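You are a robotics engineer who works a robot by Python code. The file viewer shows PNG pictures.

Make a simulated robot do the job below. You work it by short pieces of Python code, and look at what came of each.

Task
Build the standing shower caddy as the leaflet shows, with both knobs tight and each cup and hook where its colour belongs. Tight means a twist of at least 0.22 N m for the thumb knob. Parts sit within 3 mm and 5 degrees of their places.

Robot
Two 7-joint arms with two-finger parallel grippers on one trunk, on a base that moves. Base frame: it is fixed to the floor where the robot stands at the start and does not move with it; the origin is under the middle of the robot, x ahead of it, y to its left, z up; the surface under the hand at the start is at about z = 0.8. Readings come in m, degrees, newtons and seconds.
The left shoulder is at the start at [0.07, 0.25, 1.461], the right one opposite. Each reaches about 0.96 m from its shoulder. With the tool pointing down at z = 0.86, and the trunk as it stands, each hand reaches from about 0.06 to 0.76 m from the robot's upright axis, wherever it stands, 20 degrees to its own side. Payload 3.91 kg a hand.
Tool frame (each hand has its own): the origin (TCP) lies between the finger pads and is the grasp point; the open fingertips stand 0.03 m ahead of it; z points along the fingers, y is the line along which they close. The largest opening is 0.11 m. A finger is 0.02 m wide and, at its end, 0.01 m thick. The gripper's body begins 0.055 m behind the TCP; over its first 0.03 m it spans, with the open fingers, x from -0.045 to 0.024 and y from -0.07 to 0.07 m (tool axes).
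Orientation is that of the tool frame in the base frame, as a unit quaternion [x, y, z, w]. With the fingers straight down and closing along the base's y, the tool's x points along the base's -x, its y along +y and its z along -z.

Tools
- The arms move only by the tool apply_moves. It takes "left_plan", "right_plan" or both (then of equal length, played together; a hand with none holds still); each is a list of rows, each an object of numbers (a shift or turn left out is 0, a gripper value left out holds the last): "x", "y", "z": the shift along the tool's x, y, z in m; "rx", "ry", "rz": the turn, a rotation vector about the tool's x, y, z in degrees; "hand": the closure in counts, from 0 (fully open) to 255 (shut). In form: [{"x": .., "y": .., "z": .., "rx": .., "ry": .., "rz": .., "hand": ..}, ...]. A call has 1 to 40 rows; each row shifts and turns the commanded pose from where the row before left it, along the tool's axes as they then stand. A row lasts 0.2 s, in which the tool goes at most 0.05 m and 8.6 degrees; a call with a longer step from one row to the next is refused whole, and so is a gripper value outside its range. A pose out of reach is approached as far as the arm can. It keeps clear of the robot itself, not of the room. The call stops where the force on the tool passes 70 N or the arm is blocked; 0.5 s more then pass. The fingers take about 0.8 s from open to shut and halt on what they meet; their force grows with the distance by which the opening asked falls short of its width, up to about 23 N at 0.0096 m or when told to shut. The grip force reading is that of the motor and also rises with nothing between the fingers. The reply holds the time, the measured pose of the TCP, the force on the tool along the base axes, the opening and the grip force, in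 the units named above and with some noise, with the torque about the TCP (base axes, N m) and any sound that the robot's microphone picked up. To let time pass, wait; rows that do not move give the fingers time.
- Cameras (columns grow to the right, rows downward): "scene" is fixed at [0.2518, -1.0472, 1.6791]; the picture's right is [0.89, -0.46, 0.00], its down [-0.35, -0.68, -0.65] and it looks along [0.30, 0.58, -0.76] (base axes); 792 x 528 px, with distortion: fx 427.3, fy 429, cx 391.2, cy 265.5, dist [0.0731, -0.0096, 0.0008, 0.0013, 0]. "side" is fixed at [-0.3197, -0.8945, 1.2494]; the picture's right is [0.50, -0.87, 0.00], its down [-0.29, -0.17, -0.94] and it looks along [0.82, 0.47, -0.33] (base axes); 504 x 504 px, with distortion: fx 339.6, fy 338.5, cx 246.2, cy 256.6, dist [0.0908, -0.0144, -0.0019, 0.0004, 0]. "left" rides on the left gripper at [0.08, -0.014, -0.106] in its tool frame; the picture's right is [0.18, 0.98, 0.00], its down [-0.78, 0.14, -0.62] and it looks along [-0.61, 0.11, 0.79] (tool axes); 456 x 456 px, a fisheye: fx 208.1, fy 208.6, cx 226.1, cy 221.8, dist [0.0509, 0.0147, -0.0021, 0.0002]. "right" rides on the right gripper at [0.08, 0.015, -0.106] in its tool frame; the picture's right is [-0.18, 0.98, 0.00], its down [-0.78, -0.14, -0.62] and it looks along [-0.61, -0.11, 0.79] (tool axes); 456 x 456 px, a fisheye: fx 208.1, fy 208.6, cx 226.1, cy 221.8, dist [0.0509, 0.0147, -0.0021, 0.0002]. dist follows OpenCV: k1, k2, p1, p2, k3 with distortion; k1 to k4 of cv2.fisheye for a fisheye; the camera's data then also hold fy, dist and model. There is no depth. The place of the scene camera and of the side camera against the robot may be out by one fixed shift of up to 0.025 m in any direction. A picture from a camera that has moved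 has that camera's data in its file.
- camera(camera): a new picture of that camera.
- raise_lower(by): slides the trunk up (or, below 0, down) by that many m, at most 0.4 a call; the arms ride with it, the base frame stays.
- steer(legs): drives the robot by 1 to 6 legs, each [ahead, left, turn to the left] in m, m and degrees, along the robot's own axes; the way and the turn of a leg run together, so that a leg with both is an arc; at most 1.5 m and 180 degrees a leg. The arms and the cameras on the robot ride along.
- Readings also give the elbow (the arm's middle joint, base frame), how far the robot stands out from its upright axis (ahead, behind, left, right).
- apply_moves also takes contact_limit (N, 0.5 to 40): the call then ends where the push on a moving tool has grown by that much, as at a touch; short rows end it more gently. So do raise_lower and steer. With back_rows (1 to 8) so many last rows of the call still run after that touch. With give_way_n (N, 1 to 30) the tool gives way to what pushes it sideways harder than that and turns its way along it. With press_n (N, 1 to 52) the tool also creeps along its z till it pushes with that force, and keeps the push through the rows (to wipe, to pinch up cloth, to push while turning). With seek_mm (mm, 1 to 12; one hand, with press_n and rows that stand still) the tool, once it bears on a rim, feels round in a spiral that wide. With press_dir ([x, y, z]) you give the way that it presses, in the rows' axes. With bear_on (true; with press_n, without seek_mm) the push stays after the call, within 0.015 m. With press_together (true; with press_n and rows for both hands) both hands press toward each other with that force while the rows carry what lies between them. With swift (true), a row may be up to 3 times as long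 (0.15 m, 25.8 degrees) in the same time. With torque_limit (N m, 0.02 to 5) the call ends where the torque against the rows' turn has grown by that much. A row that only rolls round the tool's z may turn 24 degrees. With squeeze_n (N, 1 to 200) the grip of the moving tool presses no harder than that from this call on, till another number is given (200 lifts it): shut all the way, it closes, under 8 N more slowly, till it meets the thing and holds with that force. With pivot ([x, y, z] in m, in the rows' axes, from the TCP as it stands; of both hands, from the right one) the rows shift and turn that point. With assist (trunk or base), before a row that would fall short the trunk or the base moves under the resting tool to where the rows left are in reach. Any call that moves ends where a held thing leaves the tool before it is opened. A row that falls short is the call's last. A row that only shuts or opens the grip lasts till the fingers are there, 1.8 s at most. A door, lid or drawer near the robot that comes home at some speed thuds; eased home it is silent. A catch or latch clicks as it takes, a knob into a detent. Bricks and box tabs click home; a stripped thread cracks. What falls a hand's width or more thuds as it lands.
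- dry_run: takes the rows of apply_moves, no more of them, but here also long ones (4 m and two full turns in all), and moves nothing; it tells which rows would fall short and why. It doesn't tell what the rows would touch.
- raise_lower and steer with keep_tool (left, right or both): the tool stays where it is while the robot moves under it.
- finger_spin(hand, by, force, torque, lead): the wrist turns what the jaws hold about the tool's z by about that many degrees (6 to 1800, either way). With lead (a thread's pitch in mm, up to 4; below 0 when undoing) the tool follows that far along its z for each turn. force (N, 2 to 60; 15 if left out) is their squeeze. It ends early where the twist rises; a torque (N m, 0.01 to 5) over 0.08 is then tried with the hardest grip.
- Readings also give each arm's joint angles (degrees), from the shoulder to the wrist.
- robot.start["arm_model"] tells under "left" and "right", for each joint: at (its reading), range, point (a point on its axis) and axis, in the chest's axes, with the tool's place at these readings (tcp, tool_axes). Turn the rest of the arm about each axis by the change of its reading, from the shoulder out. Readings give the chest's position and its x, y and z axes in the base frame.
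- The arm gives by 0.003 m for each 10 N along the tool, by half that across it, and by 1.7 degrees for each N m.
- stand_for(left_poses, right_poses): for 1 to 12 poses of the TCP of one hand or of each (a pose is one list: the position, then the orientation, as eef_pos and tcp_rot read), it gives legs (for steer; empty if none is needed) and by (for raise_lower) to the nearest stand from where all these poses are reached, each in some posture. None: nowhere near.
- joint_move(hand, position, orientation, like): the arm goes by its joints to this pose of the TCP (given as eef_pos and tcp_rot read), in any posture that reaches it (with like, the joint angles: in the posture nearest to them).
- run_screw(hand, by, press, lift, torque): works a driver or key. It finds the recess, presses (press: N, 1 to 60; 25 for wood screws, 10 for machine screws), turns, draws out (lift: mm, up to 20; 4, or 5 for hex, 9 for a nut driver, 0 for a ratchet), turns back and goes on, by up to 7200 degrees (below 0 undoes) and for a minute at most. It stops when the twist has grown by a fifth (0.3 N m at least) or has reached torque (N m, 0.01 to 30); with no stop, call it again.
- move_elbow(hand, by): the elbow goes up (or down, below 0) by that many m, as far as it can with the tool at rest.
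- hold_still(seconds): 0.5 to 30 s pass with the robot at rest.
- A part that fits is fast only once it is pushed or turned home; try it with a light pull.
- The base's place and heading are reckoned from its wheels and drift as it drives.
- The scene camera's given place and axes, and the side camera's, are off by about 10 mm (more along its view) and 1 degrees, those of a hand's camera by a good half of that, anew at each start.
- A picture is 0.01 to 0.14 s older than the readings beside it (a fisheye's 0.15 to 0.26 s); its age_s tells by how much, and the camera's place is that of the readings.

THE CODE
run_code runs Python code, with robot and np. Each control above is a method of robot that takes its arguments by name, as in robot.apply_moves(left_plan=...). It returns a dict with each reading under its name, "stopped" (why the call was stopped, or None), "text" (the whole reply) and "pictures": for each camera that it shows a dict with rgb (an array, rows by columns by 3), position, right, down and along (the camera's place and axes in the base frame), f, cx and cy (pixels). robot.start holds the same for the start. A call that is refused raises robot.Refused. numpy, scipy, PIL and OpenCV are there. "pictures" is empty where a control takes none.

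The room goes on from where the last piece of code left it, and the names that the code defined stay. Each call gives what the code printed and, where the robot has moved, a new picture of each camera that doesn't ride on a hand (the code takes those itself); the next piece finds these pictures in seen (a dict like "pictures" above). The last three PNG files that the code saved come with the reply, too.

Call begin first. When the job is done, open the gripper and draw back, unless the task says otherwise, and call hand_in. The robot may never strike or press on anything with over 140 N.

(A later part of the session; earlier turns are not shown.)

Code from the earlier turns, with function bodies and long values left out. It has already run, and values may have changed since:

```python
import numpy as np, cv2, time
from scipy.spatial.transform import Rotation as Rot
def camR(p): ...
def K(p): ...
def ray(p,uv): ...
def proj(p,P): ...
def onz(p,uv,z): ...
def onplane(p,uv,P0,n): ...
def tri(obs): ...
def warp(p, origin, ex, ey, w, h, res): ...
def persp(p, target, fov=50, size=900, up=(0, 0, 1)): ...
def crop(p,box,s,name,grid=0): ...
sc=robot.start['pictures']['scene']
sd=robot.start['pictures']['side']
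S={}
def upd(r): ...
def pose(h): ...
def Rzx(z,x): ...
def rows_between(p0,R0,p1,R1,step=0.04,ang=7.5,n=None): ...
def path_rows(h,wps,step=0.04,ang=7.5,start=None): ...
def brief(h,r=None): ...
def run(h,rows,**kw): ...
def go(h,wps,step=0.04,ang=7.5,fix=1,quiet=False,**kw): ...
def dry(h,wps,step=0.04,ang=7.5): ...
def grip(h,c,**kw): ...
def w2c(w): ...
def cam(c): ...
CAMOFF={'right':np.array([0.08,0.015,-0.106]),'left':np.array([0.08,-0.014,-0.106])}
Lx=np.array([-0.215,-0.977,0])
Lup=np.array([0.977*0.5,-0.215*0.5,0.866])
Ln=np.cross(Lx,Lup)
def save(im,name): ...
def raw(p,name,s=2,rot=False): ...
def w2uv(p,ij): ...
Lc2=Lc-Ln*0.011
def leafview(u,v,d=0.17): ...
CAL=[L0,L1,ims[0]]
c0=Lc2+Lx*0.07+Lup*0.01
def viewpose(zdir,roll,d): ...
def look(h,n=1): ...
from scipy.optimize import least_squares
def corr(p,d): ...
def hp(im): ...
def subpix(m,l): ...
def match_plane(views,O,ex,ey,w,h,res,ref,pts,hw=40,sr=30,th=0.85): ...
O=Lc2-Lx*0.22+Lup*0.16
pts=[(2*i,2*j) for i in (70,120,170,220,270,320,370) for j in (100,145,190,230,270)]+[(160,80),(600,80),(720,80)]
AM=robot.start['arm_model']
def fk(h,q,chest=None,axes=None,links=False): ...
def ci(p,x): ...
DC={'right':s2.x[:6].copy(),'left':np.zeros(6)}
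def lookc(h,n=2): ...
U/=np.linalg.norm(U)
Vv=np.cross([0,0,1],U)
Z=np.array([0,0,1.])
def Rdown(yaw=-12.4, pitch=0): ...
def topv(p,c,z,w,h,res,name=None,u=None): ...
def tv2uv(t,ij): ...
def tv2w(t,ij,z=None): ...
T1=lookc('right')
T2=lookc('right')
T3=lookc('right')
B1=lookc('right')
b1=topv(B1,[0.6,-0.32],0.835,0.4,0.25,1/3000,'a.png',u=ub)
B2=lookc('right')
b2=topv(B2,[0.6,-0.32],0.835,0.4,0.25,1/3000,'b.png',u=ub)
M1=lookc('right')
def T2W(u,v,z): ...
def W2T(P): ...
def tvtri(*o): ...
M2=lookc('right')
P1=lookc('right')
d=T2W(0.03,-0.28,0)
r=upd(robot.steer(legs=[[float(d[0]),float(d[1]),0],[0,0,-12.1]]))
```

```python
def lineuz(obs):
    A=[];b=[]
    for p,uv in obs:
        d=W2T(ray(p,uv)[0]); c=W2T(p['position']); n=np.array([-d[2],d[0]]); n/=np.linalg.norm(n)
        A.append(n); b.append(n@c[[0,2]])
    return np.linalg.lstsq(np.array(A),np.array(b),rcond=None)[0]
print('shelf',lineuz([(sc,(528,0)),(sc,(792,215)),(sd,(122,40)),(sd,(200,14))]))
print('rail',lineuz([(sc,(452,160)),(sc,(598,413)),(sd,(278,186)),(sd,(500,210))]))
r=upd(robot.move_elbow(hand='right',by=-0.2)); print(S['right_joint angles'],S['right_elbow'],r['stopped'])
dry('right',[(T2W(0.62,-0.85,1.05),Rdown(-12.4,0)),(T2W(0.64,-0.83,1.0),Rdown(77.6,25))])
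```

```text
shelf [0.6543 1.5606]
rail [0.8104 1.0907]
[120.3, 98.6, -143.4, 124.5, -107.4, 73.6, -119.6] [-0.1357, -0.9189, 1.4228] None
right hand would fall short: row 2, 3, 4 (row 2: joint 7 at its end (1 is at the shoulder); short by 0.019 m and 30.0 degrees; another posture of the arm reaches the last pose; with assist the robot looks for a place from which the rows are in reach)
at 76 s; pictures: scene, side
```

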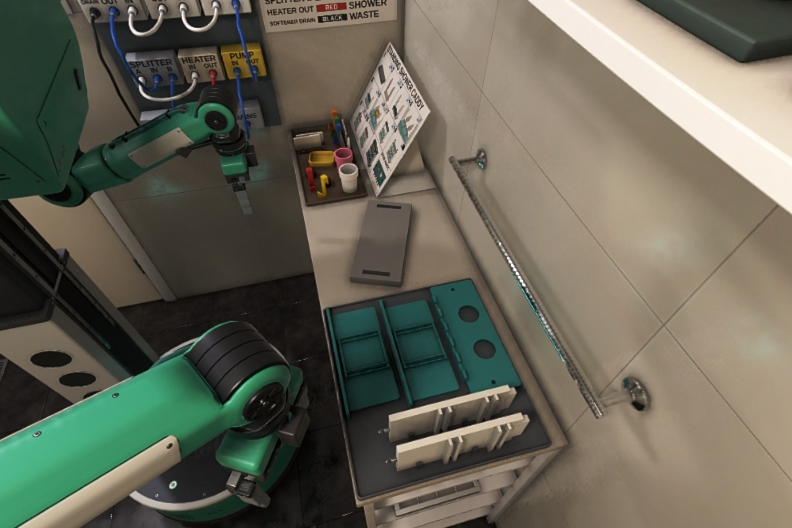

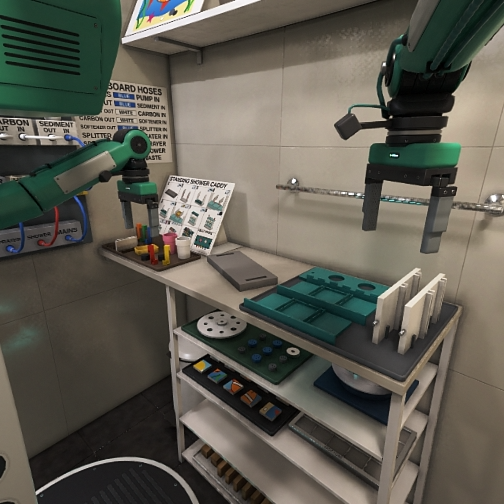

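```python
def ik(h,p,R,q0,wq=0.002,elbow=None):
    rng=np.array(AM[h]['range'])
    def f(q):
        pp,RR=fk(h,q)
        out=[(pp-p)*1000,np.degrees((RR*R.inv()).as_rotvec())*3,(q-q0)*wq]
        return np.concatenate(out)
    s=least_squares(f,np.clip(q0,rng[:,0]+1.1,rng[:,1]-1.1),bounds=(rng[:,0]+1,rng[:,1]-1),max_nfev=60)
    return s.x,np.linalg.norm(s.fun[:6])
def showik(h,p,R,seeds):
    for q0 in seeds:
        q,e=ik(h,np.array(p),R,np.array(q0,float),0.02); L=W2T(fk(h,q,links=True))
        print(q.round(0),'err',round(e,1),'elbow',L[3].round(2),'wrist',L[5].round(2))
seeds=[[30,44,-50,100,55,-90,55],[20,25,-20,90,20,-90,0],[30,44,-50,100,-125,90,-125]]
for p_,R_ in [(T2W(0.64,-0.83,1.0),Rdown(77.6,25)),(T2W(0.60,-0.72,0.9),Rdown(-12.4,0)),(T2W(0.60,-0.72,0.9),Rdown(-12.4,45)),(T2W(0.57,-0.30,1.0),Rdown(-34,90)),(T2W(0.66,-0.2,1.0),Rdown(-34,0)),(T2W(0.45,-0.6,1.1),Rdown(-12.4,0))]:
    print(W2T(p_)); showik('right',p_,R_,seeds)
```

```text
[ 0.64 -0.83  1.  ]
[  40.   47.  -33.   47.   81.  -85. -106.] err 0.0 elbow [ 0.29 -0.81  1.25] wrist [ 0.64 -0.91  1.17]
[  35.   37.   -6.   47.   57.  -96. -110.] err 0.0 elbow [ 0.3  -0.77  1.21] wrist [ 0.64 -0.91  1.17]
[  60.   35. -146.    3. -163.  -88. -136.] err 53.2 elbow [ 0.38 -0.75  1.28] wrist [ 0.64 -0.97  1.13]
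[ 0.6  -0.72  0.9 ]
[ 32.  46. -51.  71.  57. -71.  17.] err 0.0 elbow [ 0.26 -0.8   1.22] wrist [ 0.6  -0.72  1.09]
[ 19.  27. -10.  71.  29. -87.  -0.] err 0.0 elbow [ 0.23 -0.71  1.13] wrist [ 0.6  -0.72  1.09]
[  32.   46.  -51.   71. -123.   71. -163.] err 0.0 elbow [ 0.26 -0.81  1.22] wrist [ 0.6  -0.72  1.09]
[ 0.6  -0.72  0.9 ]
[  8.  50. -39.  86.  14. -27.  48.] err 0.0 elbow [ 0.15 -0.83  1.2 ] wrist [ 0.47 -0.72  1.03]
[ -3.  26.  -1.  86.  27. -38.  -2.] err 0.0 elbow [ 0.1 -0.7  1.1] wrist [ 0.47 -0.72  1.03]
[   5.   47.  -32.   86. -163.   28. -141.] err 0.0 elbow [ 0.14 -0.82  1.18] wrist [ 0.47 -0.72  1.03]
[ 0.57 -0.3   1.  ]
[  39.    8.  -99.   78.  -44. -105.  112.] err 0.0 elbow [ 0.35 -0.57  1.15] wrist [ 0.39 -0.23  1.  ]
[ 21.   7. -73.  78. -68. -89. 101.] err 0.0 elbow [ 0.25 -0.56  1.09] wrist [ 0.39 -0.23  1.  ]
[  68.  -11. -146.   78. -163.  114.  -30.] err 4.0 elbow [ 0.46 -0.44  1.3 ] wrist [ 0.39 -0.23  1.  ]
[ 0.66 -0.2   1.  ]
[ 50.  -6. -61.  54.  40. -89.  71.] err 0.0 elbow [ 0.41 -0.47  1.21] wrist [ 0.66 -0.2   1.19]
[ 43. -11. -43.  54.  21. -94.  63.] err 0.1 elbow [ 0.38 -0.44  1.19] wrist [ 0.66 -0.2   1.19]
[  50.   -6.  -61.   54. -140.   89. -109.] err 0.0 elbow [ 0.41 -0.47  1.21] wrist [ 0.66 -0.2   1.19]
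[ 0.45 -0.6   1.1 ]
[ 27.  62. -46. 124.  61. -92.  51.] err 0.0 elbow [ 0.2  -0.88  1.29] wrist [ 0.45 -0.6   1.29]
[   7.   40.  -14.  124.   45. -114.   34.] err 0.0 elbow [ 0.16 -0.78  1.15] wrist [ 0.45 -0.6   1.29]
[  27.   62.  -46.  124. -119.   92. -129.] err 0.0 elbow [ 0.2  -0.88  1.29] wrist [ 0.45 -0.6   1.29]
at 76 s; pictures: none, as the robot has not moved
```

```python
def jm(h,p,R,like):
    r=upd(robot.joint_move(hand=h,position=[float(x) for x in p],orientation=[float(x) for x in R.as_quat()],like=[float(x) for x in like]))
    brief(h); print(S[h+'_joint angles'],W2T(S[h+'_elbow'])); return r
jm('right',T2W(0.46,-0.68,1.13),Rdown(-12.4,0),[27,62,-46,120,61,-92,51])
go('right',[(T2W(0.62,-0.86,1.06),Rdown(30,10)),(T2W(0.64,-0.85,0.98),Rdown(77.6,30))])
print(S['right_joint angles'],W2T(S['right_elbow']))
P2=lookc('right',3)
save(persp(P2,T2W(0.66,-0.72,0.85),75,1200),'a.png')
```

```text
right t 80.2 pos [ 0.3035 -0.7624  1.1309] z [ 0.002  0.002 -1.   ] x [-0.976  0.217 -0.002] F [0.1, 0.9, -0.8] T [0.0, -0.02, -0.02] w 0.1098 gf 0.0 stopped None
[25.8, 73.4, -40.9, 121.7, 69.8, -86.0, 41.8] [ 0.1714 -0.9078  1.3534]
right t 84.3 pos [ 0.4438 -0.9678  0.9782] z [ 0.105  0.485 -0.868] x [-0.183 -0.849 -0.496] F [0.6, -0.3, -0.2] T [0.08, -0.01, 0.02] w 0.1098 gf 0.0 stopped None
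[44.3, 45.2, -39.3, 34.9, 88.7, -84.8, -115.6] [ 0.3122 -0.8047  1.2646]
at 85 s; pictures: scene, side, a.png
```

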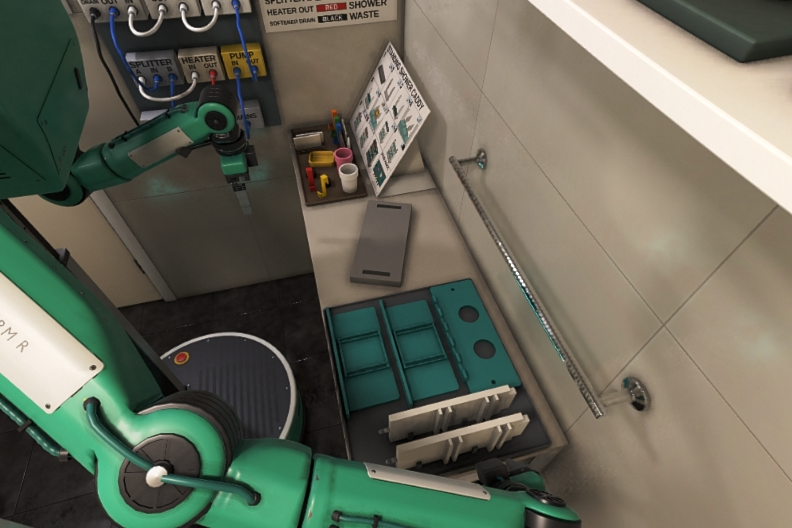

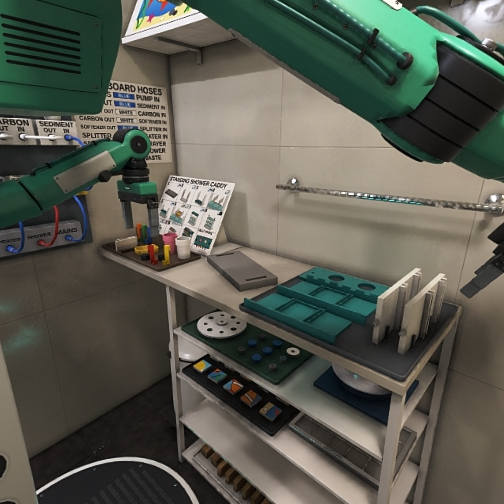

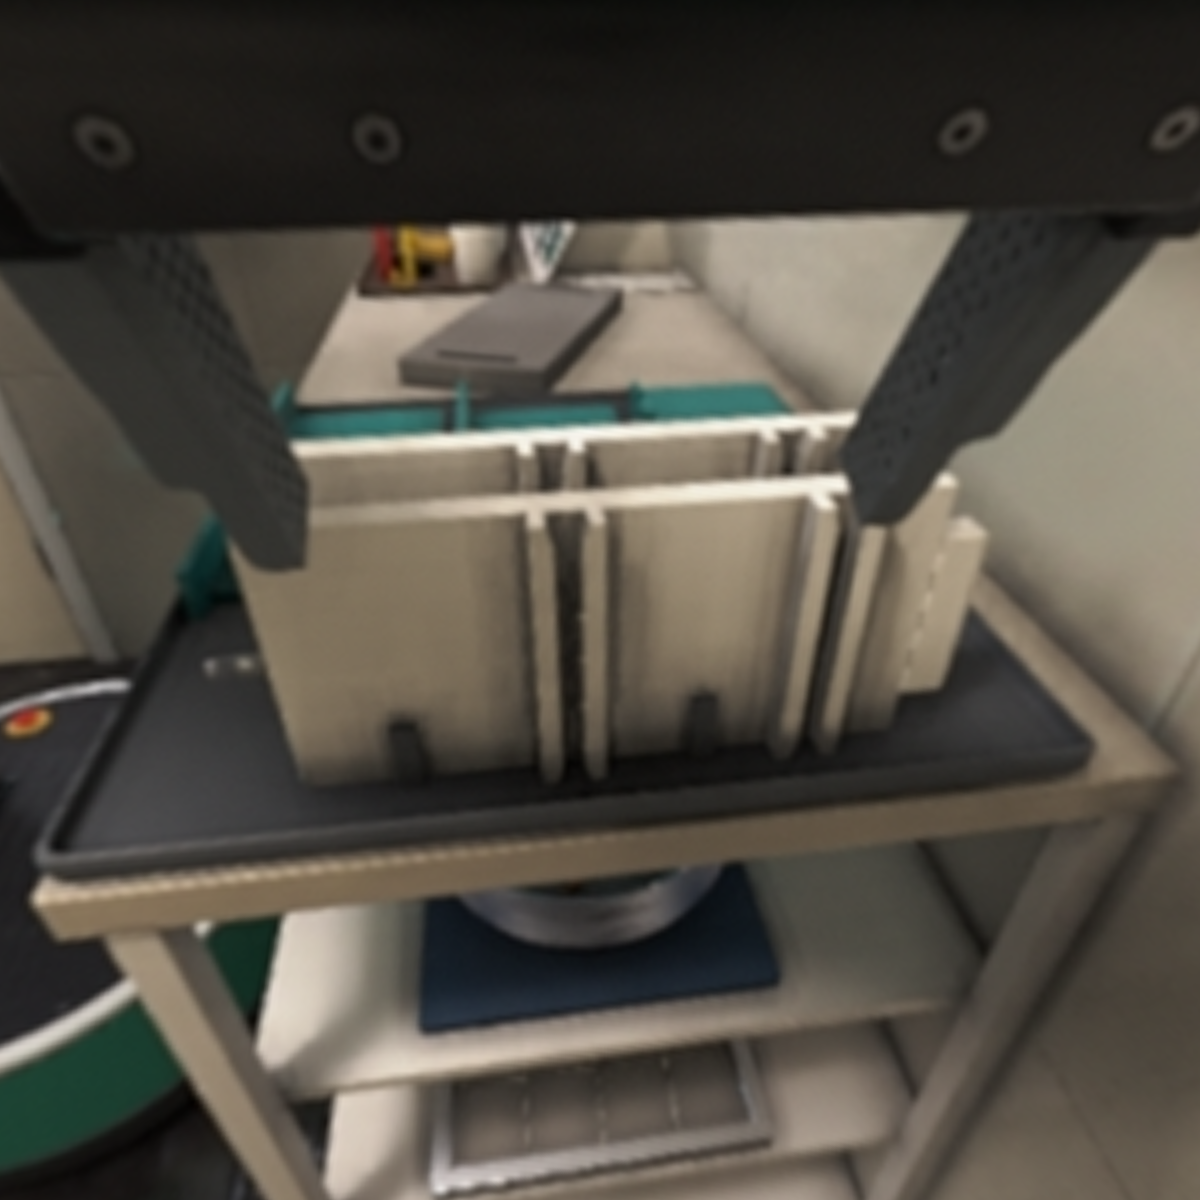

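```python
go('right',[(T2W(0.62,-0.81,0.965),Rdown(77.6,52))])
print(S['right_joint angles'],W2T(S['right_elbow']))
P3=lookc('right',3)
q3=persp(P3,T2W(0.66,-0.74,0.85),85,1300); save(q3,'a.png')
q2=persp(P2,T2W(0.66,-0.72,0.85),75,1200)
```

```text
right t 87.3 pos [ 0.4323 -0.9259  0.9654] z [ 0.169  0.771 -0.614] x [-0.135 -0.599 -0.789] F [0.6, -0.4, 0.2] T [0.02, -0.01, -0.01] w 0.1098 gf 0.2 stopped None
[49.0, 37.2, -37.5, 11.1, 101.0, -96.9, -131.4] [ 0.3576 -0.7615  1.2574]
at 88 s; pictures: scene, side, a.png
```

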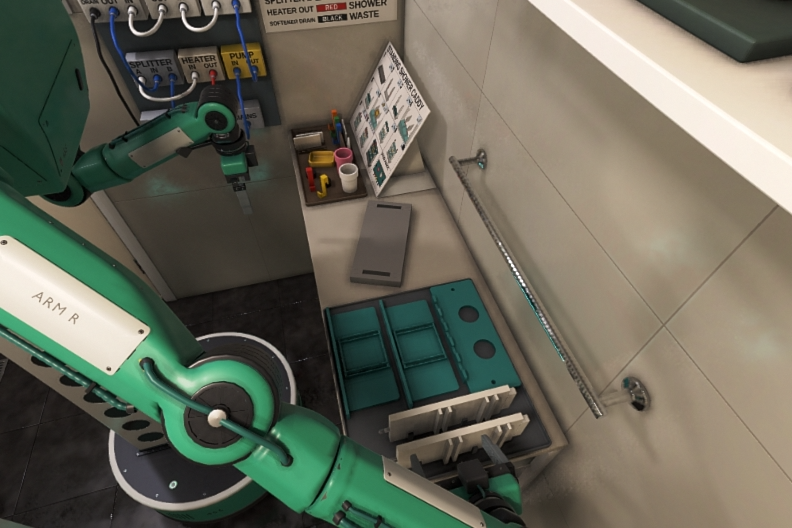

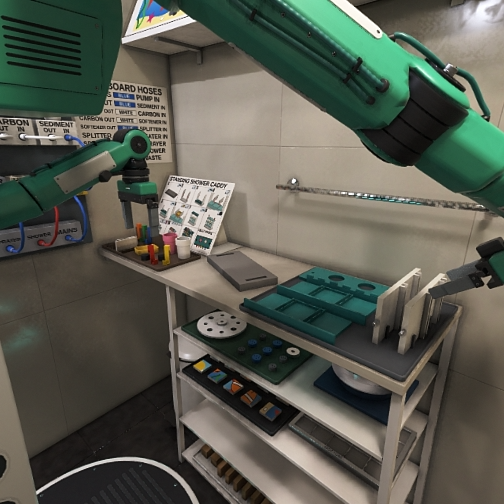

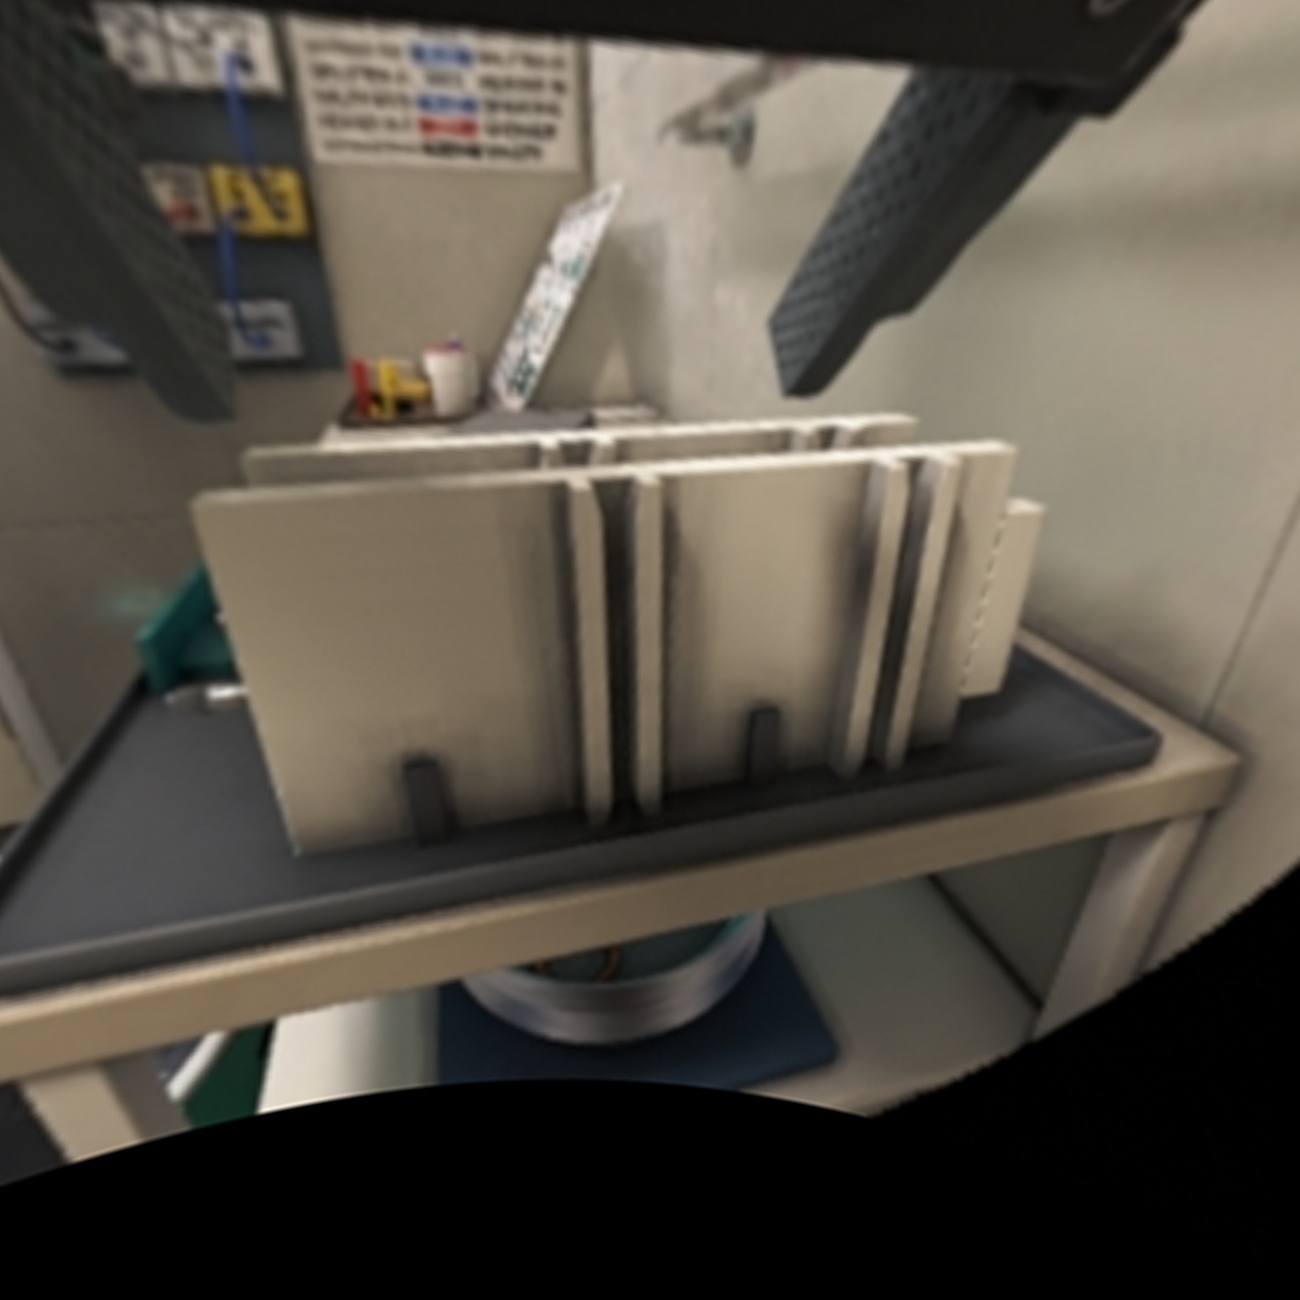

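```python
go('right',[(T2W(0.60,-0.80,1.05),Rdown(20,10)),(T2W(0.66,-0.70,1.0),Rdown(-12.4,10))])
P4=lookc('right',3)
p4=topv(P4,T2W(0.66,-0.72,0),0.905,0.14,0.34,1/3500)
go('right',[(T2W(0.70,-0.76,1.0),Rdown(-12.4,10))])
P5=lookc('right',3)
p5=topv(P5,T2W(0.66,-0.72,0),0.905,0.14,0.34,1/3500)
save(np.hstack([p4['rgb'],p5['rgb']]),'a.png'); print(W2T(P4['position']),W2T(P5['position']))
```

```text
right t 93.0 pos [ 0.496  -0.8265  1.0012] z [ 0.172 -0.041 -0.984] x [-0.961  0.214 -0.177] F [-0.2, -0.2, -0.5] T [0.02, 0.04, 0.0] w 0.1098 gf 0.0 stopped None
right t 94.7 pos [ 0.5185 -0.8943  0.9995] z [ 0.166 -0.04  -0.985] x [-0.962  0.212 -0.171] F [-0.5, 0.5, 0.3] T [0.03, 0.01, 0.02] w 0.1098 gf 0.0 stopped None
[ 0.5594 -0.6817  1.0908] [ 0.5971 -0.7411  1.089 ]
at 95 s; pictures: scene, side, a.png
```

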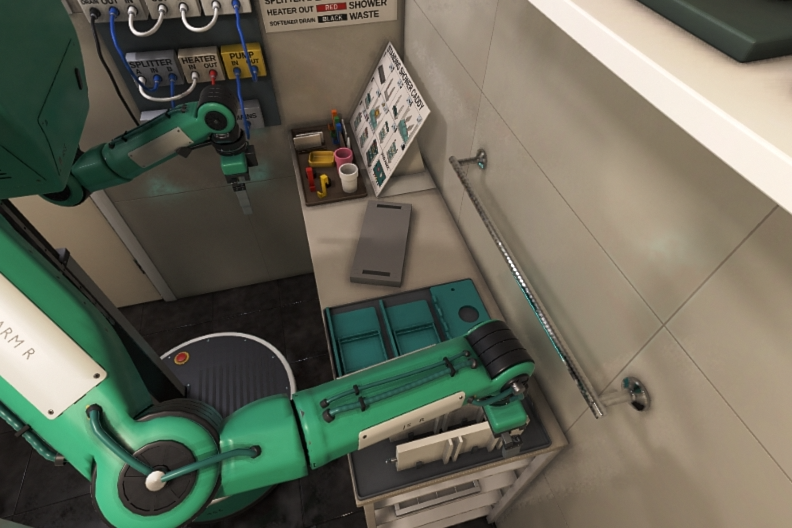

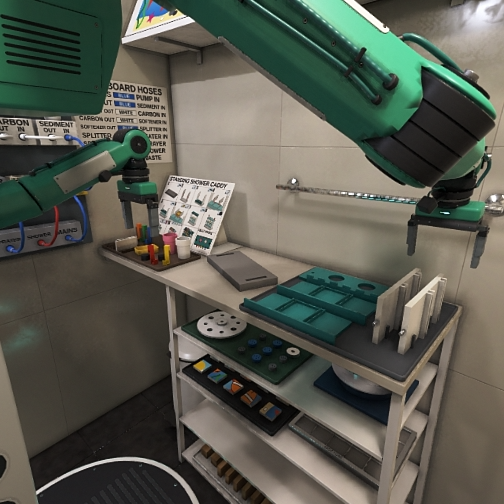

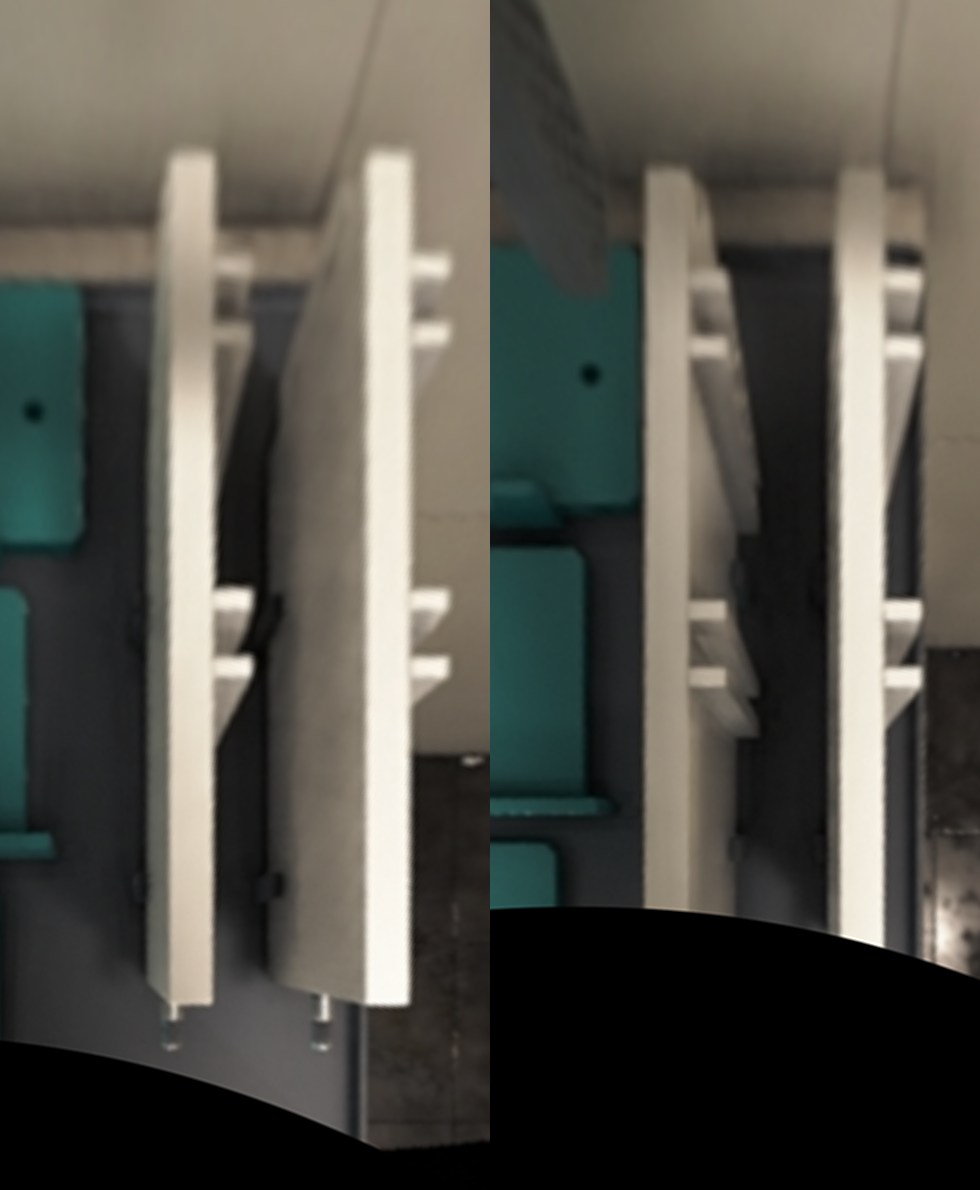

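```python
for a,b in [((252,590),(725,602)),((252,676),(725,686)),((448,590),(921,602)),((448,676),(921,686)),((412,150),(884,168)),((215,150),(690,168)),((450,257),(922,270))]:
    X,e=tvtri((p4,a),(p5,(b[0]-490,b[1]))); print(W2T(X),e)
for a,b in [((303,785),(298,853)),((985,538),(1043,512)),((955,488),(1014,452)),((942,688),(998,692)),((893,727),(950,742)),((207,668),(170,700))]:
    X,e=tri([(q2,a),(q3,b)]); print(W2T(X),np.abs(e).max())
print([W2T(tv2w(p4,ij,0.918)) for ij in [(170,1004),(213,1004),(366,1004),(410,1004),(170,150),(215,150),(367,150),(412,150)]])
```

```text
[ 0.6534 -0.7189  0.9194] 0.1
[ 0.6312 -0.719   0.9188] 0.1
[ 0.6533 -0.7705  0.9195] 0.1
[ 0.6311 -0.7708  0.9189] 0.1
[ 0.767  -0.7605  0.9207] 0.4
[ 0.7687 -0.7094  0.9191] 0.5
[ 0.7402 -0.7707  0.9202] 0.1
[ 0.5454 -0.7693  0.8136] 0.4
[ 0.7846 -0.7665  0.8956] 1.3
[ 0.7682 -0.7663  0.9154] 1.9
[ 0.7903 -0.7619  0.8244] 1.2
[ 0.776  -0.7595  0.8027] 1.0
[ 0.5257 -0.765   0.8667] 0.7
[array([ 0.5443, -0.6974,  0.918 ]), array([ 0.5443, -0.7088,  0.918 ]), array([ 0.5443, -0.7495,  0.918 ]), array([ 0.5443, -0.7612,  0.918 ]), array([ 0.7712, -0.6974,  0.918 ]), array([ 0.7712, -0.7093,  0.918 ]), array([ 0.7712, -0.7497,  0.918 ]), array([ 0.7712, -0.7617,  0.918 ])]
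at 95 s; pictures: none, as the robot has not moved
```

```python
go('right',[(T2W(0.60,-0.72,1.05),Rdown(-12.4,0))])
def viewposeL(zdir,roll,d):
    R=Rzx(zdir,[0,0,-1])*Rot.from_euler('z',roll,degrees=True)
    aim=R.apply([-0.25,0,1]); aim/=np.linalg.norm(aim)
    return c0-aim*d-R.apply(CAMOFF['left']),R
VL=[(-Ln+[0,0,-1.5],0,0.27),(-Ln+[0,0,-0.5],0,0.25),(-Ln+[0,0,-0.5],-45,0.25),(-Ln+[0,0,-0.5],-90,0.25),(-Ln+[0,0.5,-0.5],-60,0.22),(-Ln+[0,0.6,-0.5],0,0.25),(-Ln+[0,0.4,-0.5],45,0.30),(-Ln+[0,0,-0.5],85,0.25),(-Ln+[0,-0.4,-0.3],45,0.25),(-Ln+[0,0,-0.1],0,0.22),(-Ln+[0,-0.3,-1.5],-40,0.27),(-Ln+[0,0,-1.5],40,0.33)]
wpl=[viewposeL(*v) for v in VL]
q=np.array(S['left_joint angles'])
for p_,R_ in wpl:
    q,e=ik('left',p_,R_,q,0.02); L=W2T(fk('left',q,links=True))
    print(W2T(p_).round(2),round((p_-Lc2)@Ln,3),q.round(0),round(e,1),L[3].round(2),L[5].round(2))
dry('left',[(T2W(0.5,-0.05,1.1),Rdown(-12.4,10))]+wpl[:6])
print(W2T(tri([(sc,(252,72)),(sd,(76,190))])[0]),W2T(tri([(sc,(246,128)),(sd,(67,232))])[0]))
```

```text
right t 96.7 pos [ 0.4294 -0.8324  1.0499] z [ 0.002 -0.    -1.   ] x [-0.977  0.213 -0.002] F [0.0, -0.5, 0.4] T [0.0, 0.0, 0.0] w 0.1098 gf 0.0 stopped None
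[0.73 0.14 1.11] 0.117 [ 31.  14.   9.  83.  12. -93. -11.] 0.0 [0.32 0.07 1.14] [0.65 0.14 1.28]
[0.7  0.14 1.08] 0.123 [ 18.  11.  15.  93.  16. -73. -14.] 0.0 [0.24 0.05 1.09] [0.58 0.14 1.22]
[0.69 0.15 1.07] 0.128 [ 21.  -1.  29.  94.   9. -76.  15.] 0.0 [ 0.26 -0.03  1.09] [0.56 0.15 1.21]
[0.67 0.15 1.05] 0.134 [ 27. -12.  43.  95.   1. -76.  45.] 0.0 [ 0.29 -0.1   1.11] [0.55 0.15 1.2 ]
[0.7  0.11 1.04] 0.106 [ 26. -19.  34.  91. -29. -60.  59.] 0.0 [ 0.28 -0.15  1.12] [0.59 0.05 1.18]
[0.7  0.09 1.07] 0.118 [ 21.  -9.  15.  93. -30. -71.  22.] 0.0 [ 0.26 -0.09  1.1 ] [0.6  0.01 1.21]
[0.67 0.08 1.11] 0.162 [ 16.   9.   1. 103.  -9. -83. -21.] 0.0 [0.23 0.03 1.09] [0.56 0.03 1.25]
[0.7  0.11 1.07] 0.124 [ 16.  31. -10.  95.  25. -66. -73.] 0.0 [0.22 0.17 1.13] [0.57 0.11 1.22]
[0.69 0.16 1.06] 0.127 [ 11.  28.   7.  88.  54. -58. -80.] 0.0 [0.19 0.16 1.12] [0.55 0.22 1.18]
[0.7  0.14 1.04] 0.105 [ 15.  -1.  27.  91.  20. -56. -33.] 0.0 [ 0.22 -0.03  1.08] [0.55 0.14 1.15]
[0.72 0.17 1.1 ] 0.12 [ 35.   4.  29.  81.   5. -96.  -5.] 0.0 [0.34 0.01 1.14] [0.64 0.19 1.27]
[0.7  0.14 1.16] 0.167 [  30.   17.    8.   92.   16. -102.  -47.] 0.0 [0.31 0.09 1.14] [0.62 0.14 1.33]
left hand would fall short: row 1, 2, 7 (row 1: the arm would meet the robot's body; short by 0.177 m and 10.0 degrees; another posture of the arm reaches the last pose; with assist the robot looks for a place from which the rows are in reach)
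[0.4021 0.3696 1.0618] [0.3384 0.3337 0.9173]
at 97 s; pictures: scene, side
```

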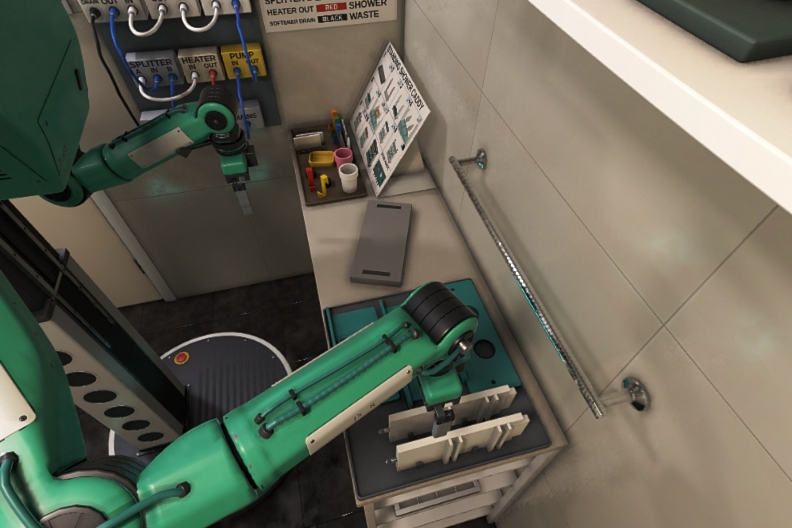

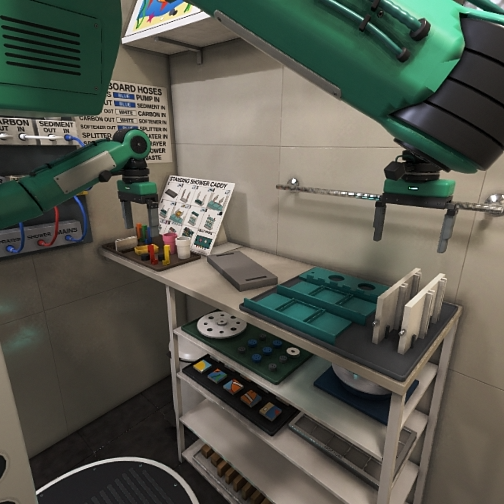

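```python
q,e=ik('left',T2W(0.52,0.0,1.1),Rdown(-12.4,10),np.array([10,20,-10,110,10,-100,0.]),0.02); print(q,W2T(fk('left',q,links=True))[3])
jm('left',T2W(0.52,0.0,1.1),Rdown(-12.4,10),q)
dry('left',wpl[:6]);
```

```text
[  11.092    22.4874  -10.6646  119.3102   24.5607 -114.       21.6139] [0.191  0.1194 1.0989]
left t 99.7 pos [ 0.5075 -0.1116  1.0989] z [ 0.17  -0.04  -0.985] x [-0.962  0.21  -0.175] F [-0.6, 0.1, 0.2] T [0.0, 0.01, -0.02] w 0.1096 gf 0.1 stopped None
[14.5, 35.2, -21.0, 120.0, 36.2, -106.7, 34.6] [0.1988 0.1922 1.1426]
every row is in reach
at 100 s; pictures: scene, side
```

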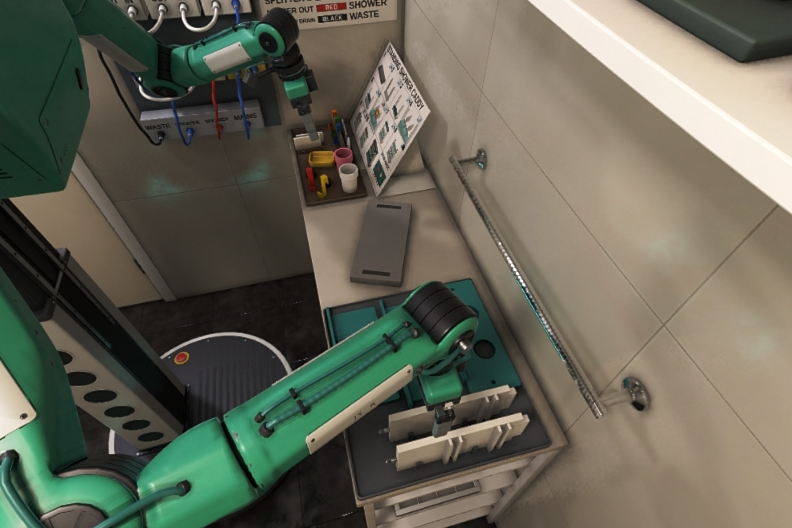

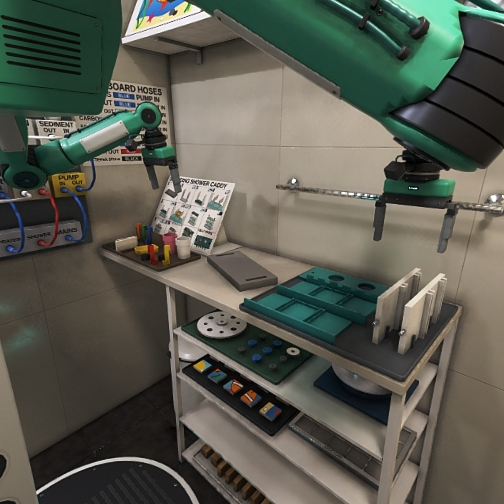

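```python
upd(robot.move_elbow(hand='left',by=-0.04)); print(W2T(S['left_elbow']))
CALL=[]
for w in wpl:
    r=go('left',[w],fix=0,quiet=True)
    e=W2T(S['left_elbow']); print(W2T(pose('left')[0]),e,S['left_joint angles'])
    if r['stopped']: break
    CALL.append(look('left',3))
    if e[1]>0.15:
        upd(robot.move_elbow(hand='left',by=-0.04)); print('elbow',W2T(S['left_elbow']))
        if W2T(S['left_elbow'])[1]>0.17: break
```

```text
[0.1925 0.1375 1.1076]
[0.7259 0.1425 1.1074] [0.2912 0.1712 1.1728] [30.9, 30.9, -10.6, 83.9, 32.1, -86.8, 5.8]
elbow [0.3127 0.0773 1.1383]
[0.7006 0.1434 1.0767] [0.2309 0.0602 1.0902] [17.2, 12.2, 13.6, 93.7, 16.9, -73.0, -12.9]
[0.6883 0.1518 1.0652] [ 0.2547 -0.0213  1.091 ] [19.9, 0.2, 27.7, 94.3, 10.3, -75.6, 16.7]
[0.674  0.1455 1.0538] [ 0.2814 -0.097   1.1107] [25.1, -11.5, 41.4, 95.8, 1.9, -76.4, 46.7]
[0.6987 0.1165 1.0411] [ 0.2533 -0.0795  1.0939] [19.8, -8.0, 20.6, 91.6, -22.3, -66.0, 71.7]
[0.7049 0.0895 1.0716] [0.2498 0.0015 1.0899] [18.9, 4.5, 0.9, 93.5, -21.7, -76.8, 35.5]
[0.6722 0.082  1.1092] [0.2264 0.1176 1.1104] [17.1, 22.5, -10.9, 104.5, 0.3, -84.0, -6.5]
[0.6974 0.1109 1.0761] [0.221  0.2394 1.1886] [21.0, 43.6, -25.4, 96.1, 30.6, -59.0, -58.3]
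elbow [0.2126 0.1885 1.1444]
at 122 s; pictures: scene, side
```

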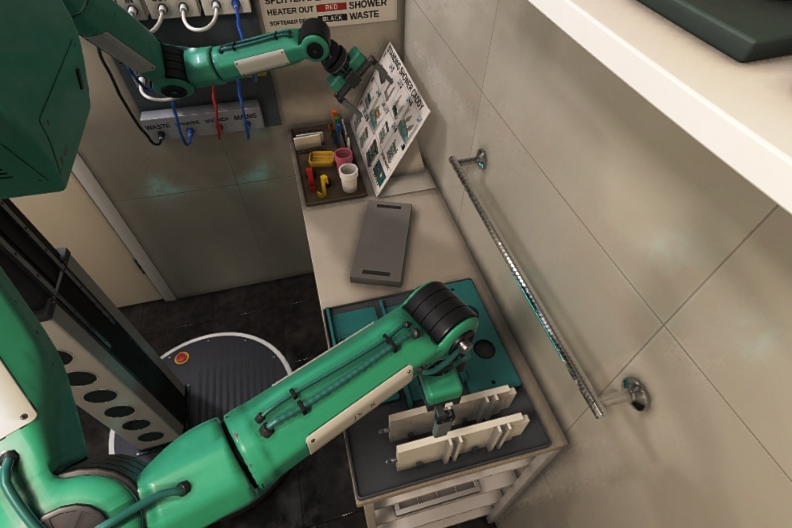

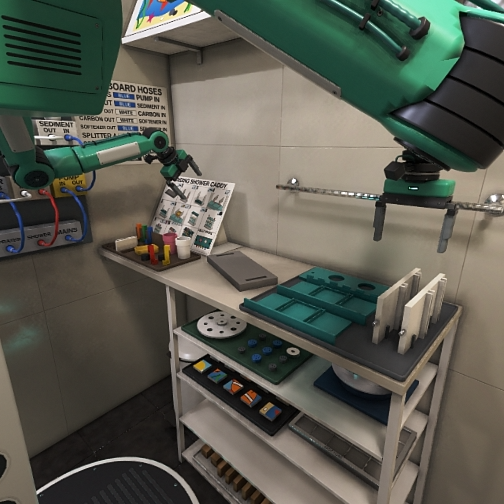

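```python
for w in [wpl[9],wpl[10],viewposeL(-Ln+[0,0.2,-1.5],-70,0.32)]:
    r=go('left',[w],fix=0,quiet=True)
    e=W2T(S['left_elbow']); print(W2T(pose('left')[0]),e,S['left_joint angles'])
    if r['stopped']: break
    CALL.append(look('left',3))
    if e[1]>0.13:
        upd(robot.move_elbow(hand='left',by=-0.03)); print('elbow',W2T(S['left_elbow']))
def calib(CALV,ref=0):
    d=np.zeros(6); X0=np.array([O+Lx*i/2000-Lup*j/2000 for i,j in pts]); nv=len(CALV)
    for it in range(2):
        views=[corr(p,d) for p in CALV]
        obs=match_plane(views,O,Lx,-Lup,880,640,1/2000,ref,pts,sr=40)
        x=np.r_[d,np.zeros(6*nv),X0.ravel()]
        for rep in range(2):
            byv=[[(k,uv) for vi,k,uv in obs if vi==v] for v in range(nv)]
            def f(x):
                E=x[6:6+6*nv].reshape(nv,6); X=x[6+6*nv:].reshape(-1,3); out=[]
                for v,o in enumerate(byv):
                    if o: out.append((proj(corr(corr(CALV[v],x[:6]),E[v]),X[[k for k,_ in o]])-np.array([uv for _,uv in o])).ravel()/0.1)
                out.append((E/[0.0006,0.0006,0.0006,0.0015,0.0015,0.0015]).ravel())
                out.append((X-X0).ravel()*10.0); out.append(x[:3]/0.006)
                return np.concatenate(out)
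            s=least_squares(f,x,loss='soft_l1' if rep==0 else 'linear',f_scale=2,x_scale=0.001,max_nfev=30); x=s.x
            flat=[(v,k,uv) for v,o in enumerate(byv) for k,uv in o]
            res=np.linalg.norm(s.fun[:2*len(flat)].reshape(-1,2),axis=1)*0.1
            obs=[o for o,e in zip(flat,res) if e<0.5]
        d=x[:6]; print(len(obs),d[:3]*1000,np.degrees(d[3:]),np.sqrt(np.mean(res**2)))
    C=np.linalg.inv(s.jac.T@s.jac); print(np.sqrt(np.diag(C))[:6]*[1000,1000,1000,57,57,57])
    E=x[6:6+6*nv].reshape(-1,6); print(np.c_[E[:,:3]*1000,np.degrees(E[:,3:])].round(2),[len(o) for o in byv])
    return d,x[6+6*nv:].reshape(-1,3)
dl,XLl=calib(CALL)
print(((XLl-Lc2)@Ln*1000).round(1))
```

```text
[0.7018 0.1428 1.0426] [0.1969 0.0285 1.0757] [11.3, 7.9, 17.5, 91.9, 22.5, -52.3, -21.9]
[0.7198 0.1698 1.0992] [0.3227 0.0512 1.1375] [31.9, 10.3, 21.8, 81.2, 14.0, -94.4, 1.8]
[0.6841 0.113  1.1447] [ 0.3342 -0.0691  1.1363] [33.2, -6.8, 26.4, 96.8, -15.6, -100.9, 53.7]
337 [ 5.0805 -0.4054 10.763 ] [-0.2845 -0.3508 -0.2731] 0.12146941923689526
337 [ 5.1602 -0.3236 11.0112] [-0.2433 -0.3568 -0.299 ] 0.10649848918712938
[0.3086 0.7973 1.4648 0.0408 0.0794 0.088 ]
[[-0.2  -1.04  1.11  0.01  0.    0.05]
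 [ 0.58  0.18  0.27 -0.08  0.   -0.  ]
 [ 0.14 -0.95 -0.38  0.01 -0.02 -0.02]
 [-0.5   0.01 -0.13  0.02  0.12 -0.07]
 [-1.11 -0.38  0.03  0.06  0.11  0.04]
 [-1.19  0.74  0.35 -0.09 -0.03 -0.09]
 [ 0.22  0.15  0.1   0.1  -0.11  0.09]
 [-1.33  0.23  0.14  0.06 -0.02 -0.01]
 [ 0.75  0.91  0.07  0.01 -0.04 -0.07]
 [ 1.48  0.84 -0.66 -0.03 -0.01  0.1 ]
 [ 1.2  -0.68 -0.79 -0.06 -0.   -0.04]] [38, 36, 27, 32, 33, 30, 35, 18, 27, 28, 33]
[-2.7 -2.5 -2.7 -2.8 -2.3 -2.3 -2.3 -2.4 -2.5 -2.4 -5.2 -2.  -1.9 -2.1 -1.9 -1.2 -1.4 -1.4 -1.5 -1.9 -1.1 -1.2 -1.3 -1.3 -1.4 -0.8 -1.  -0.9 -1.1
 -0.9 -5.3 -0.2 -0.6 -0.9 -0.9 -4.4 -0.8 -0.1]
at 130 s; pictures: scene, side
```

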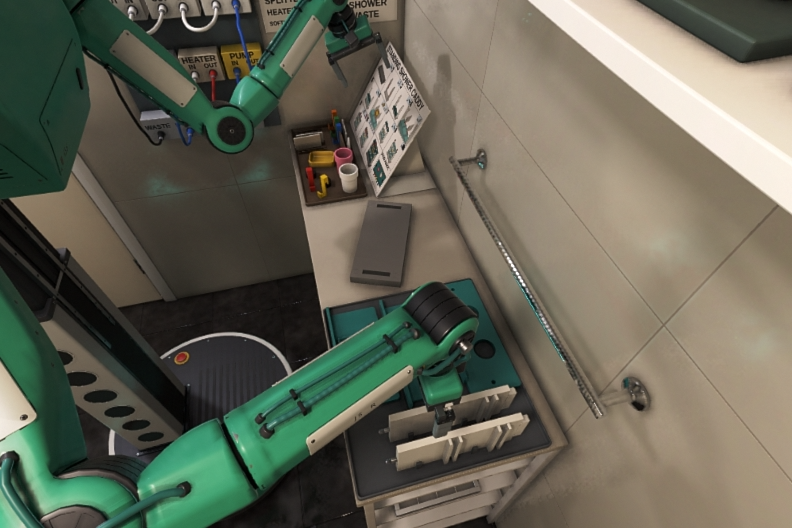

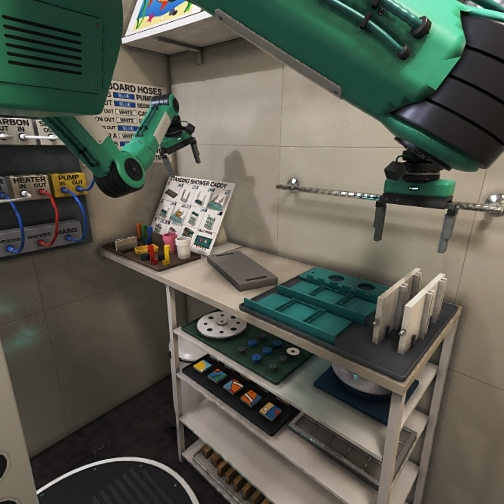

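```python
DC['left']=dl
TC={}
for h,VS in (('right',CAL+[x['raw'] for x in (T1,T2,T3,B1,B2,M1,M2,P1,P2,P3,P4,P5)]),('left',CALL)):
    offs=[Rot.from_quat(p['tq']).inv().apply(p['position']-p['tp']) for p in VS]
    Rs=Rot.concatenate([Rot.from_quat(p['tq']).inv()*Rot.from_matrix(camR(p)) for p in VS]).mean()
    b={k:v for k,v in VS[0].items() if k in('f','fy','cx','cy','dist','model')}
    b['position']=np.mean(offs,0); b['right'],b['down'],b['along']=Rs.as_matrix().T
    print(h,b['position'],np.std(offs,0),b['right'],b['down'],b['along'])
    TC[h+'0']=b; TC[h]=corr(b,DC[h]); print(TC[h]['position'])
def toolcam(p,h): 
    q=dict(TC[h]); q['rgb']=p['rgb']; return q
def draw(q,segs,col=(255,0,0),im=None,n=8):
    im=q['rgb'].copy() if im is None else im
    for a,b in segs:
        P=np.linspace(a,b,n); uv=proj(q,P)
        if np.all(np.abs(uv)<5000): cv2.polylines(im,[np.round(uv*16).astype(np.int32)],False,col,1,cv2.LINE_AA,4)
    return im
def box(lo,hi,R=None,t=None):
    c=np.array([[x,y,z] for x in(lo[0],hi[0]) for y in(lo[1],hi[1]) for z in(lo[2],hi[2])],float)
    if R is not None: c=R.apply(c)
    if t is not None: c=c+t
    return [(c[i],c[j]) for i in range(8) for j in range(i+1,8) if bin(i^j).count('1')==1]
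out=[]
for h,p in (('right',B1),('left',CALL[1])):
    row=[]
    for sg in (1,-1):
        q=persp(toolcam(p,h),[0,sg*0.055,0.015],24,600,up=(-1,0,0))
        q['rgb']=np.clip(q['rgb']*1.6,0,255).astype(np.uint8)
        row.append(draw(q,box([-0.01,sg*0.055,-0.02],[0.01,sg*0.065,0.03])))
    out.append(np.hstack(row))
save(np.vstack(out),'a.png')
```

```text
right [ 0.0794  0.0142 -0.1057] [0.0011 0.0008 0.0008] [-0.1782  0.984   0.0003] [-0.7753 -0.1402 -0.6159] [-0.606  -0.11    0.7879]
[ 0.0854  0.0184 -0.1059]
left [ 0.0796 -0.0144 -0.1051] [0.0009 0.0011 0.0011] [ 0.1777  0.9841 -0.0001] [-0.7758  0.14   -0.6153] [-0.6055  0.1095  0.7883]
[ 0.0741 -0.0081 -0.0962]
at 130 s; pictures: a.png
```

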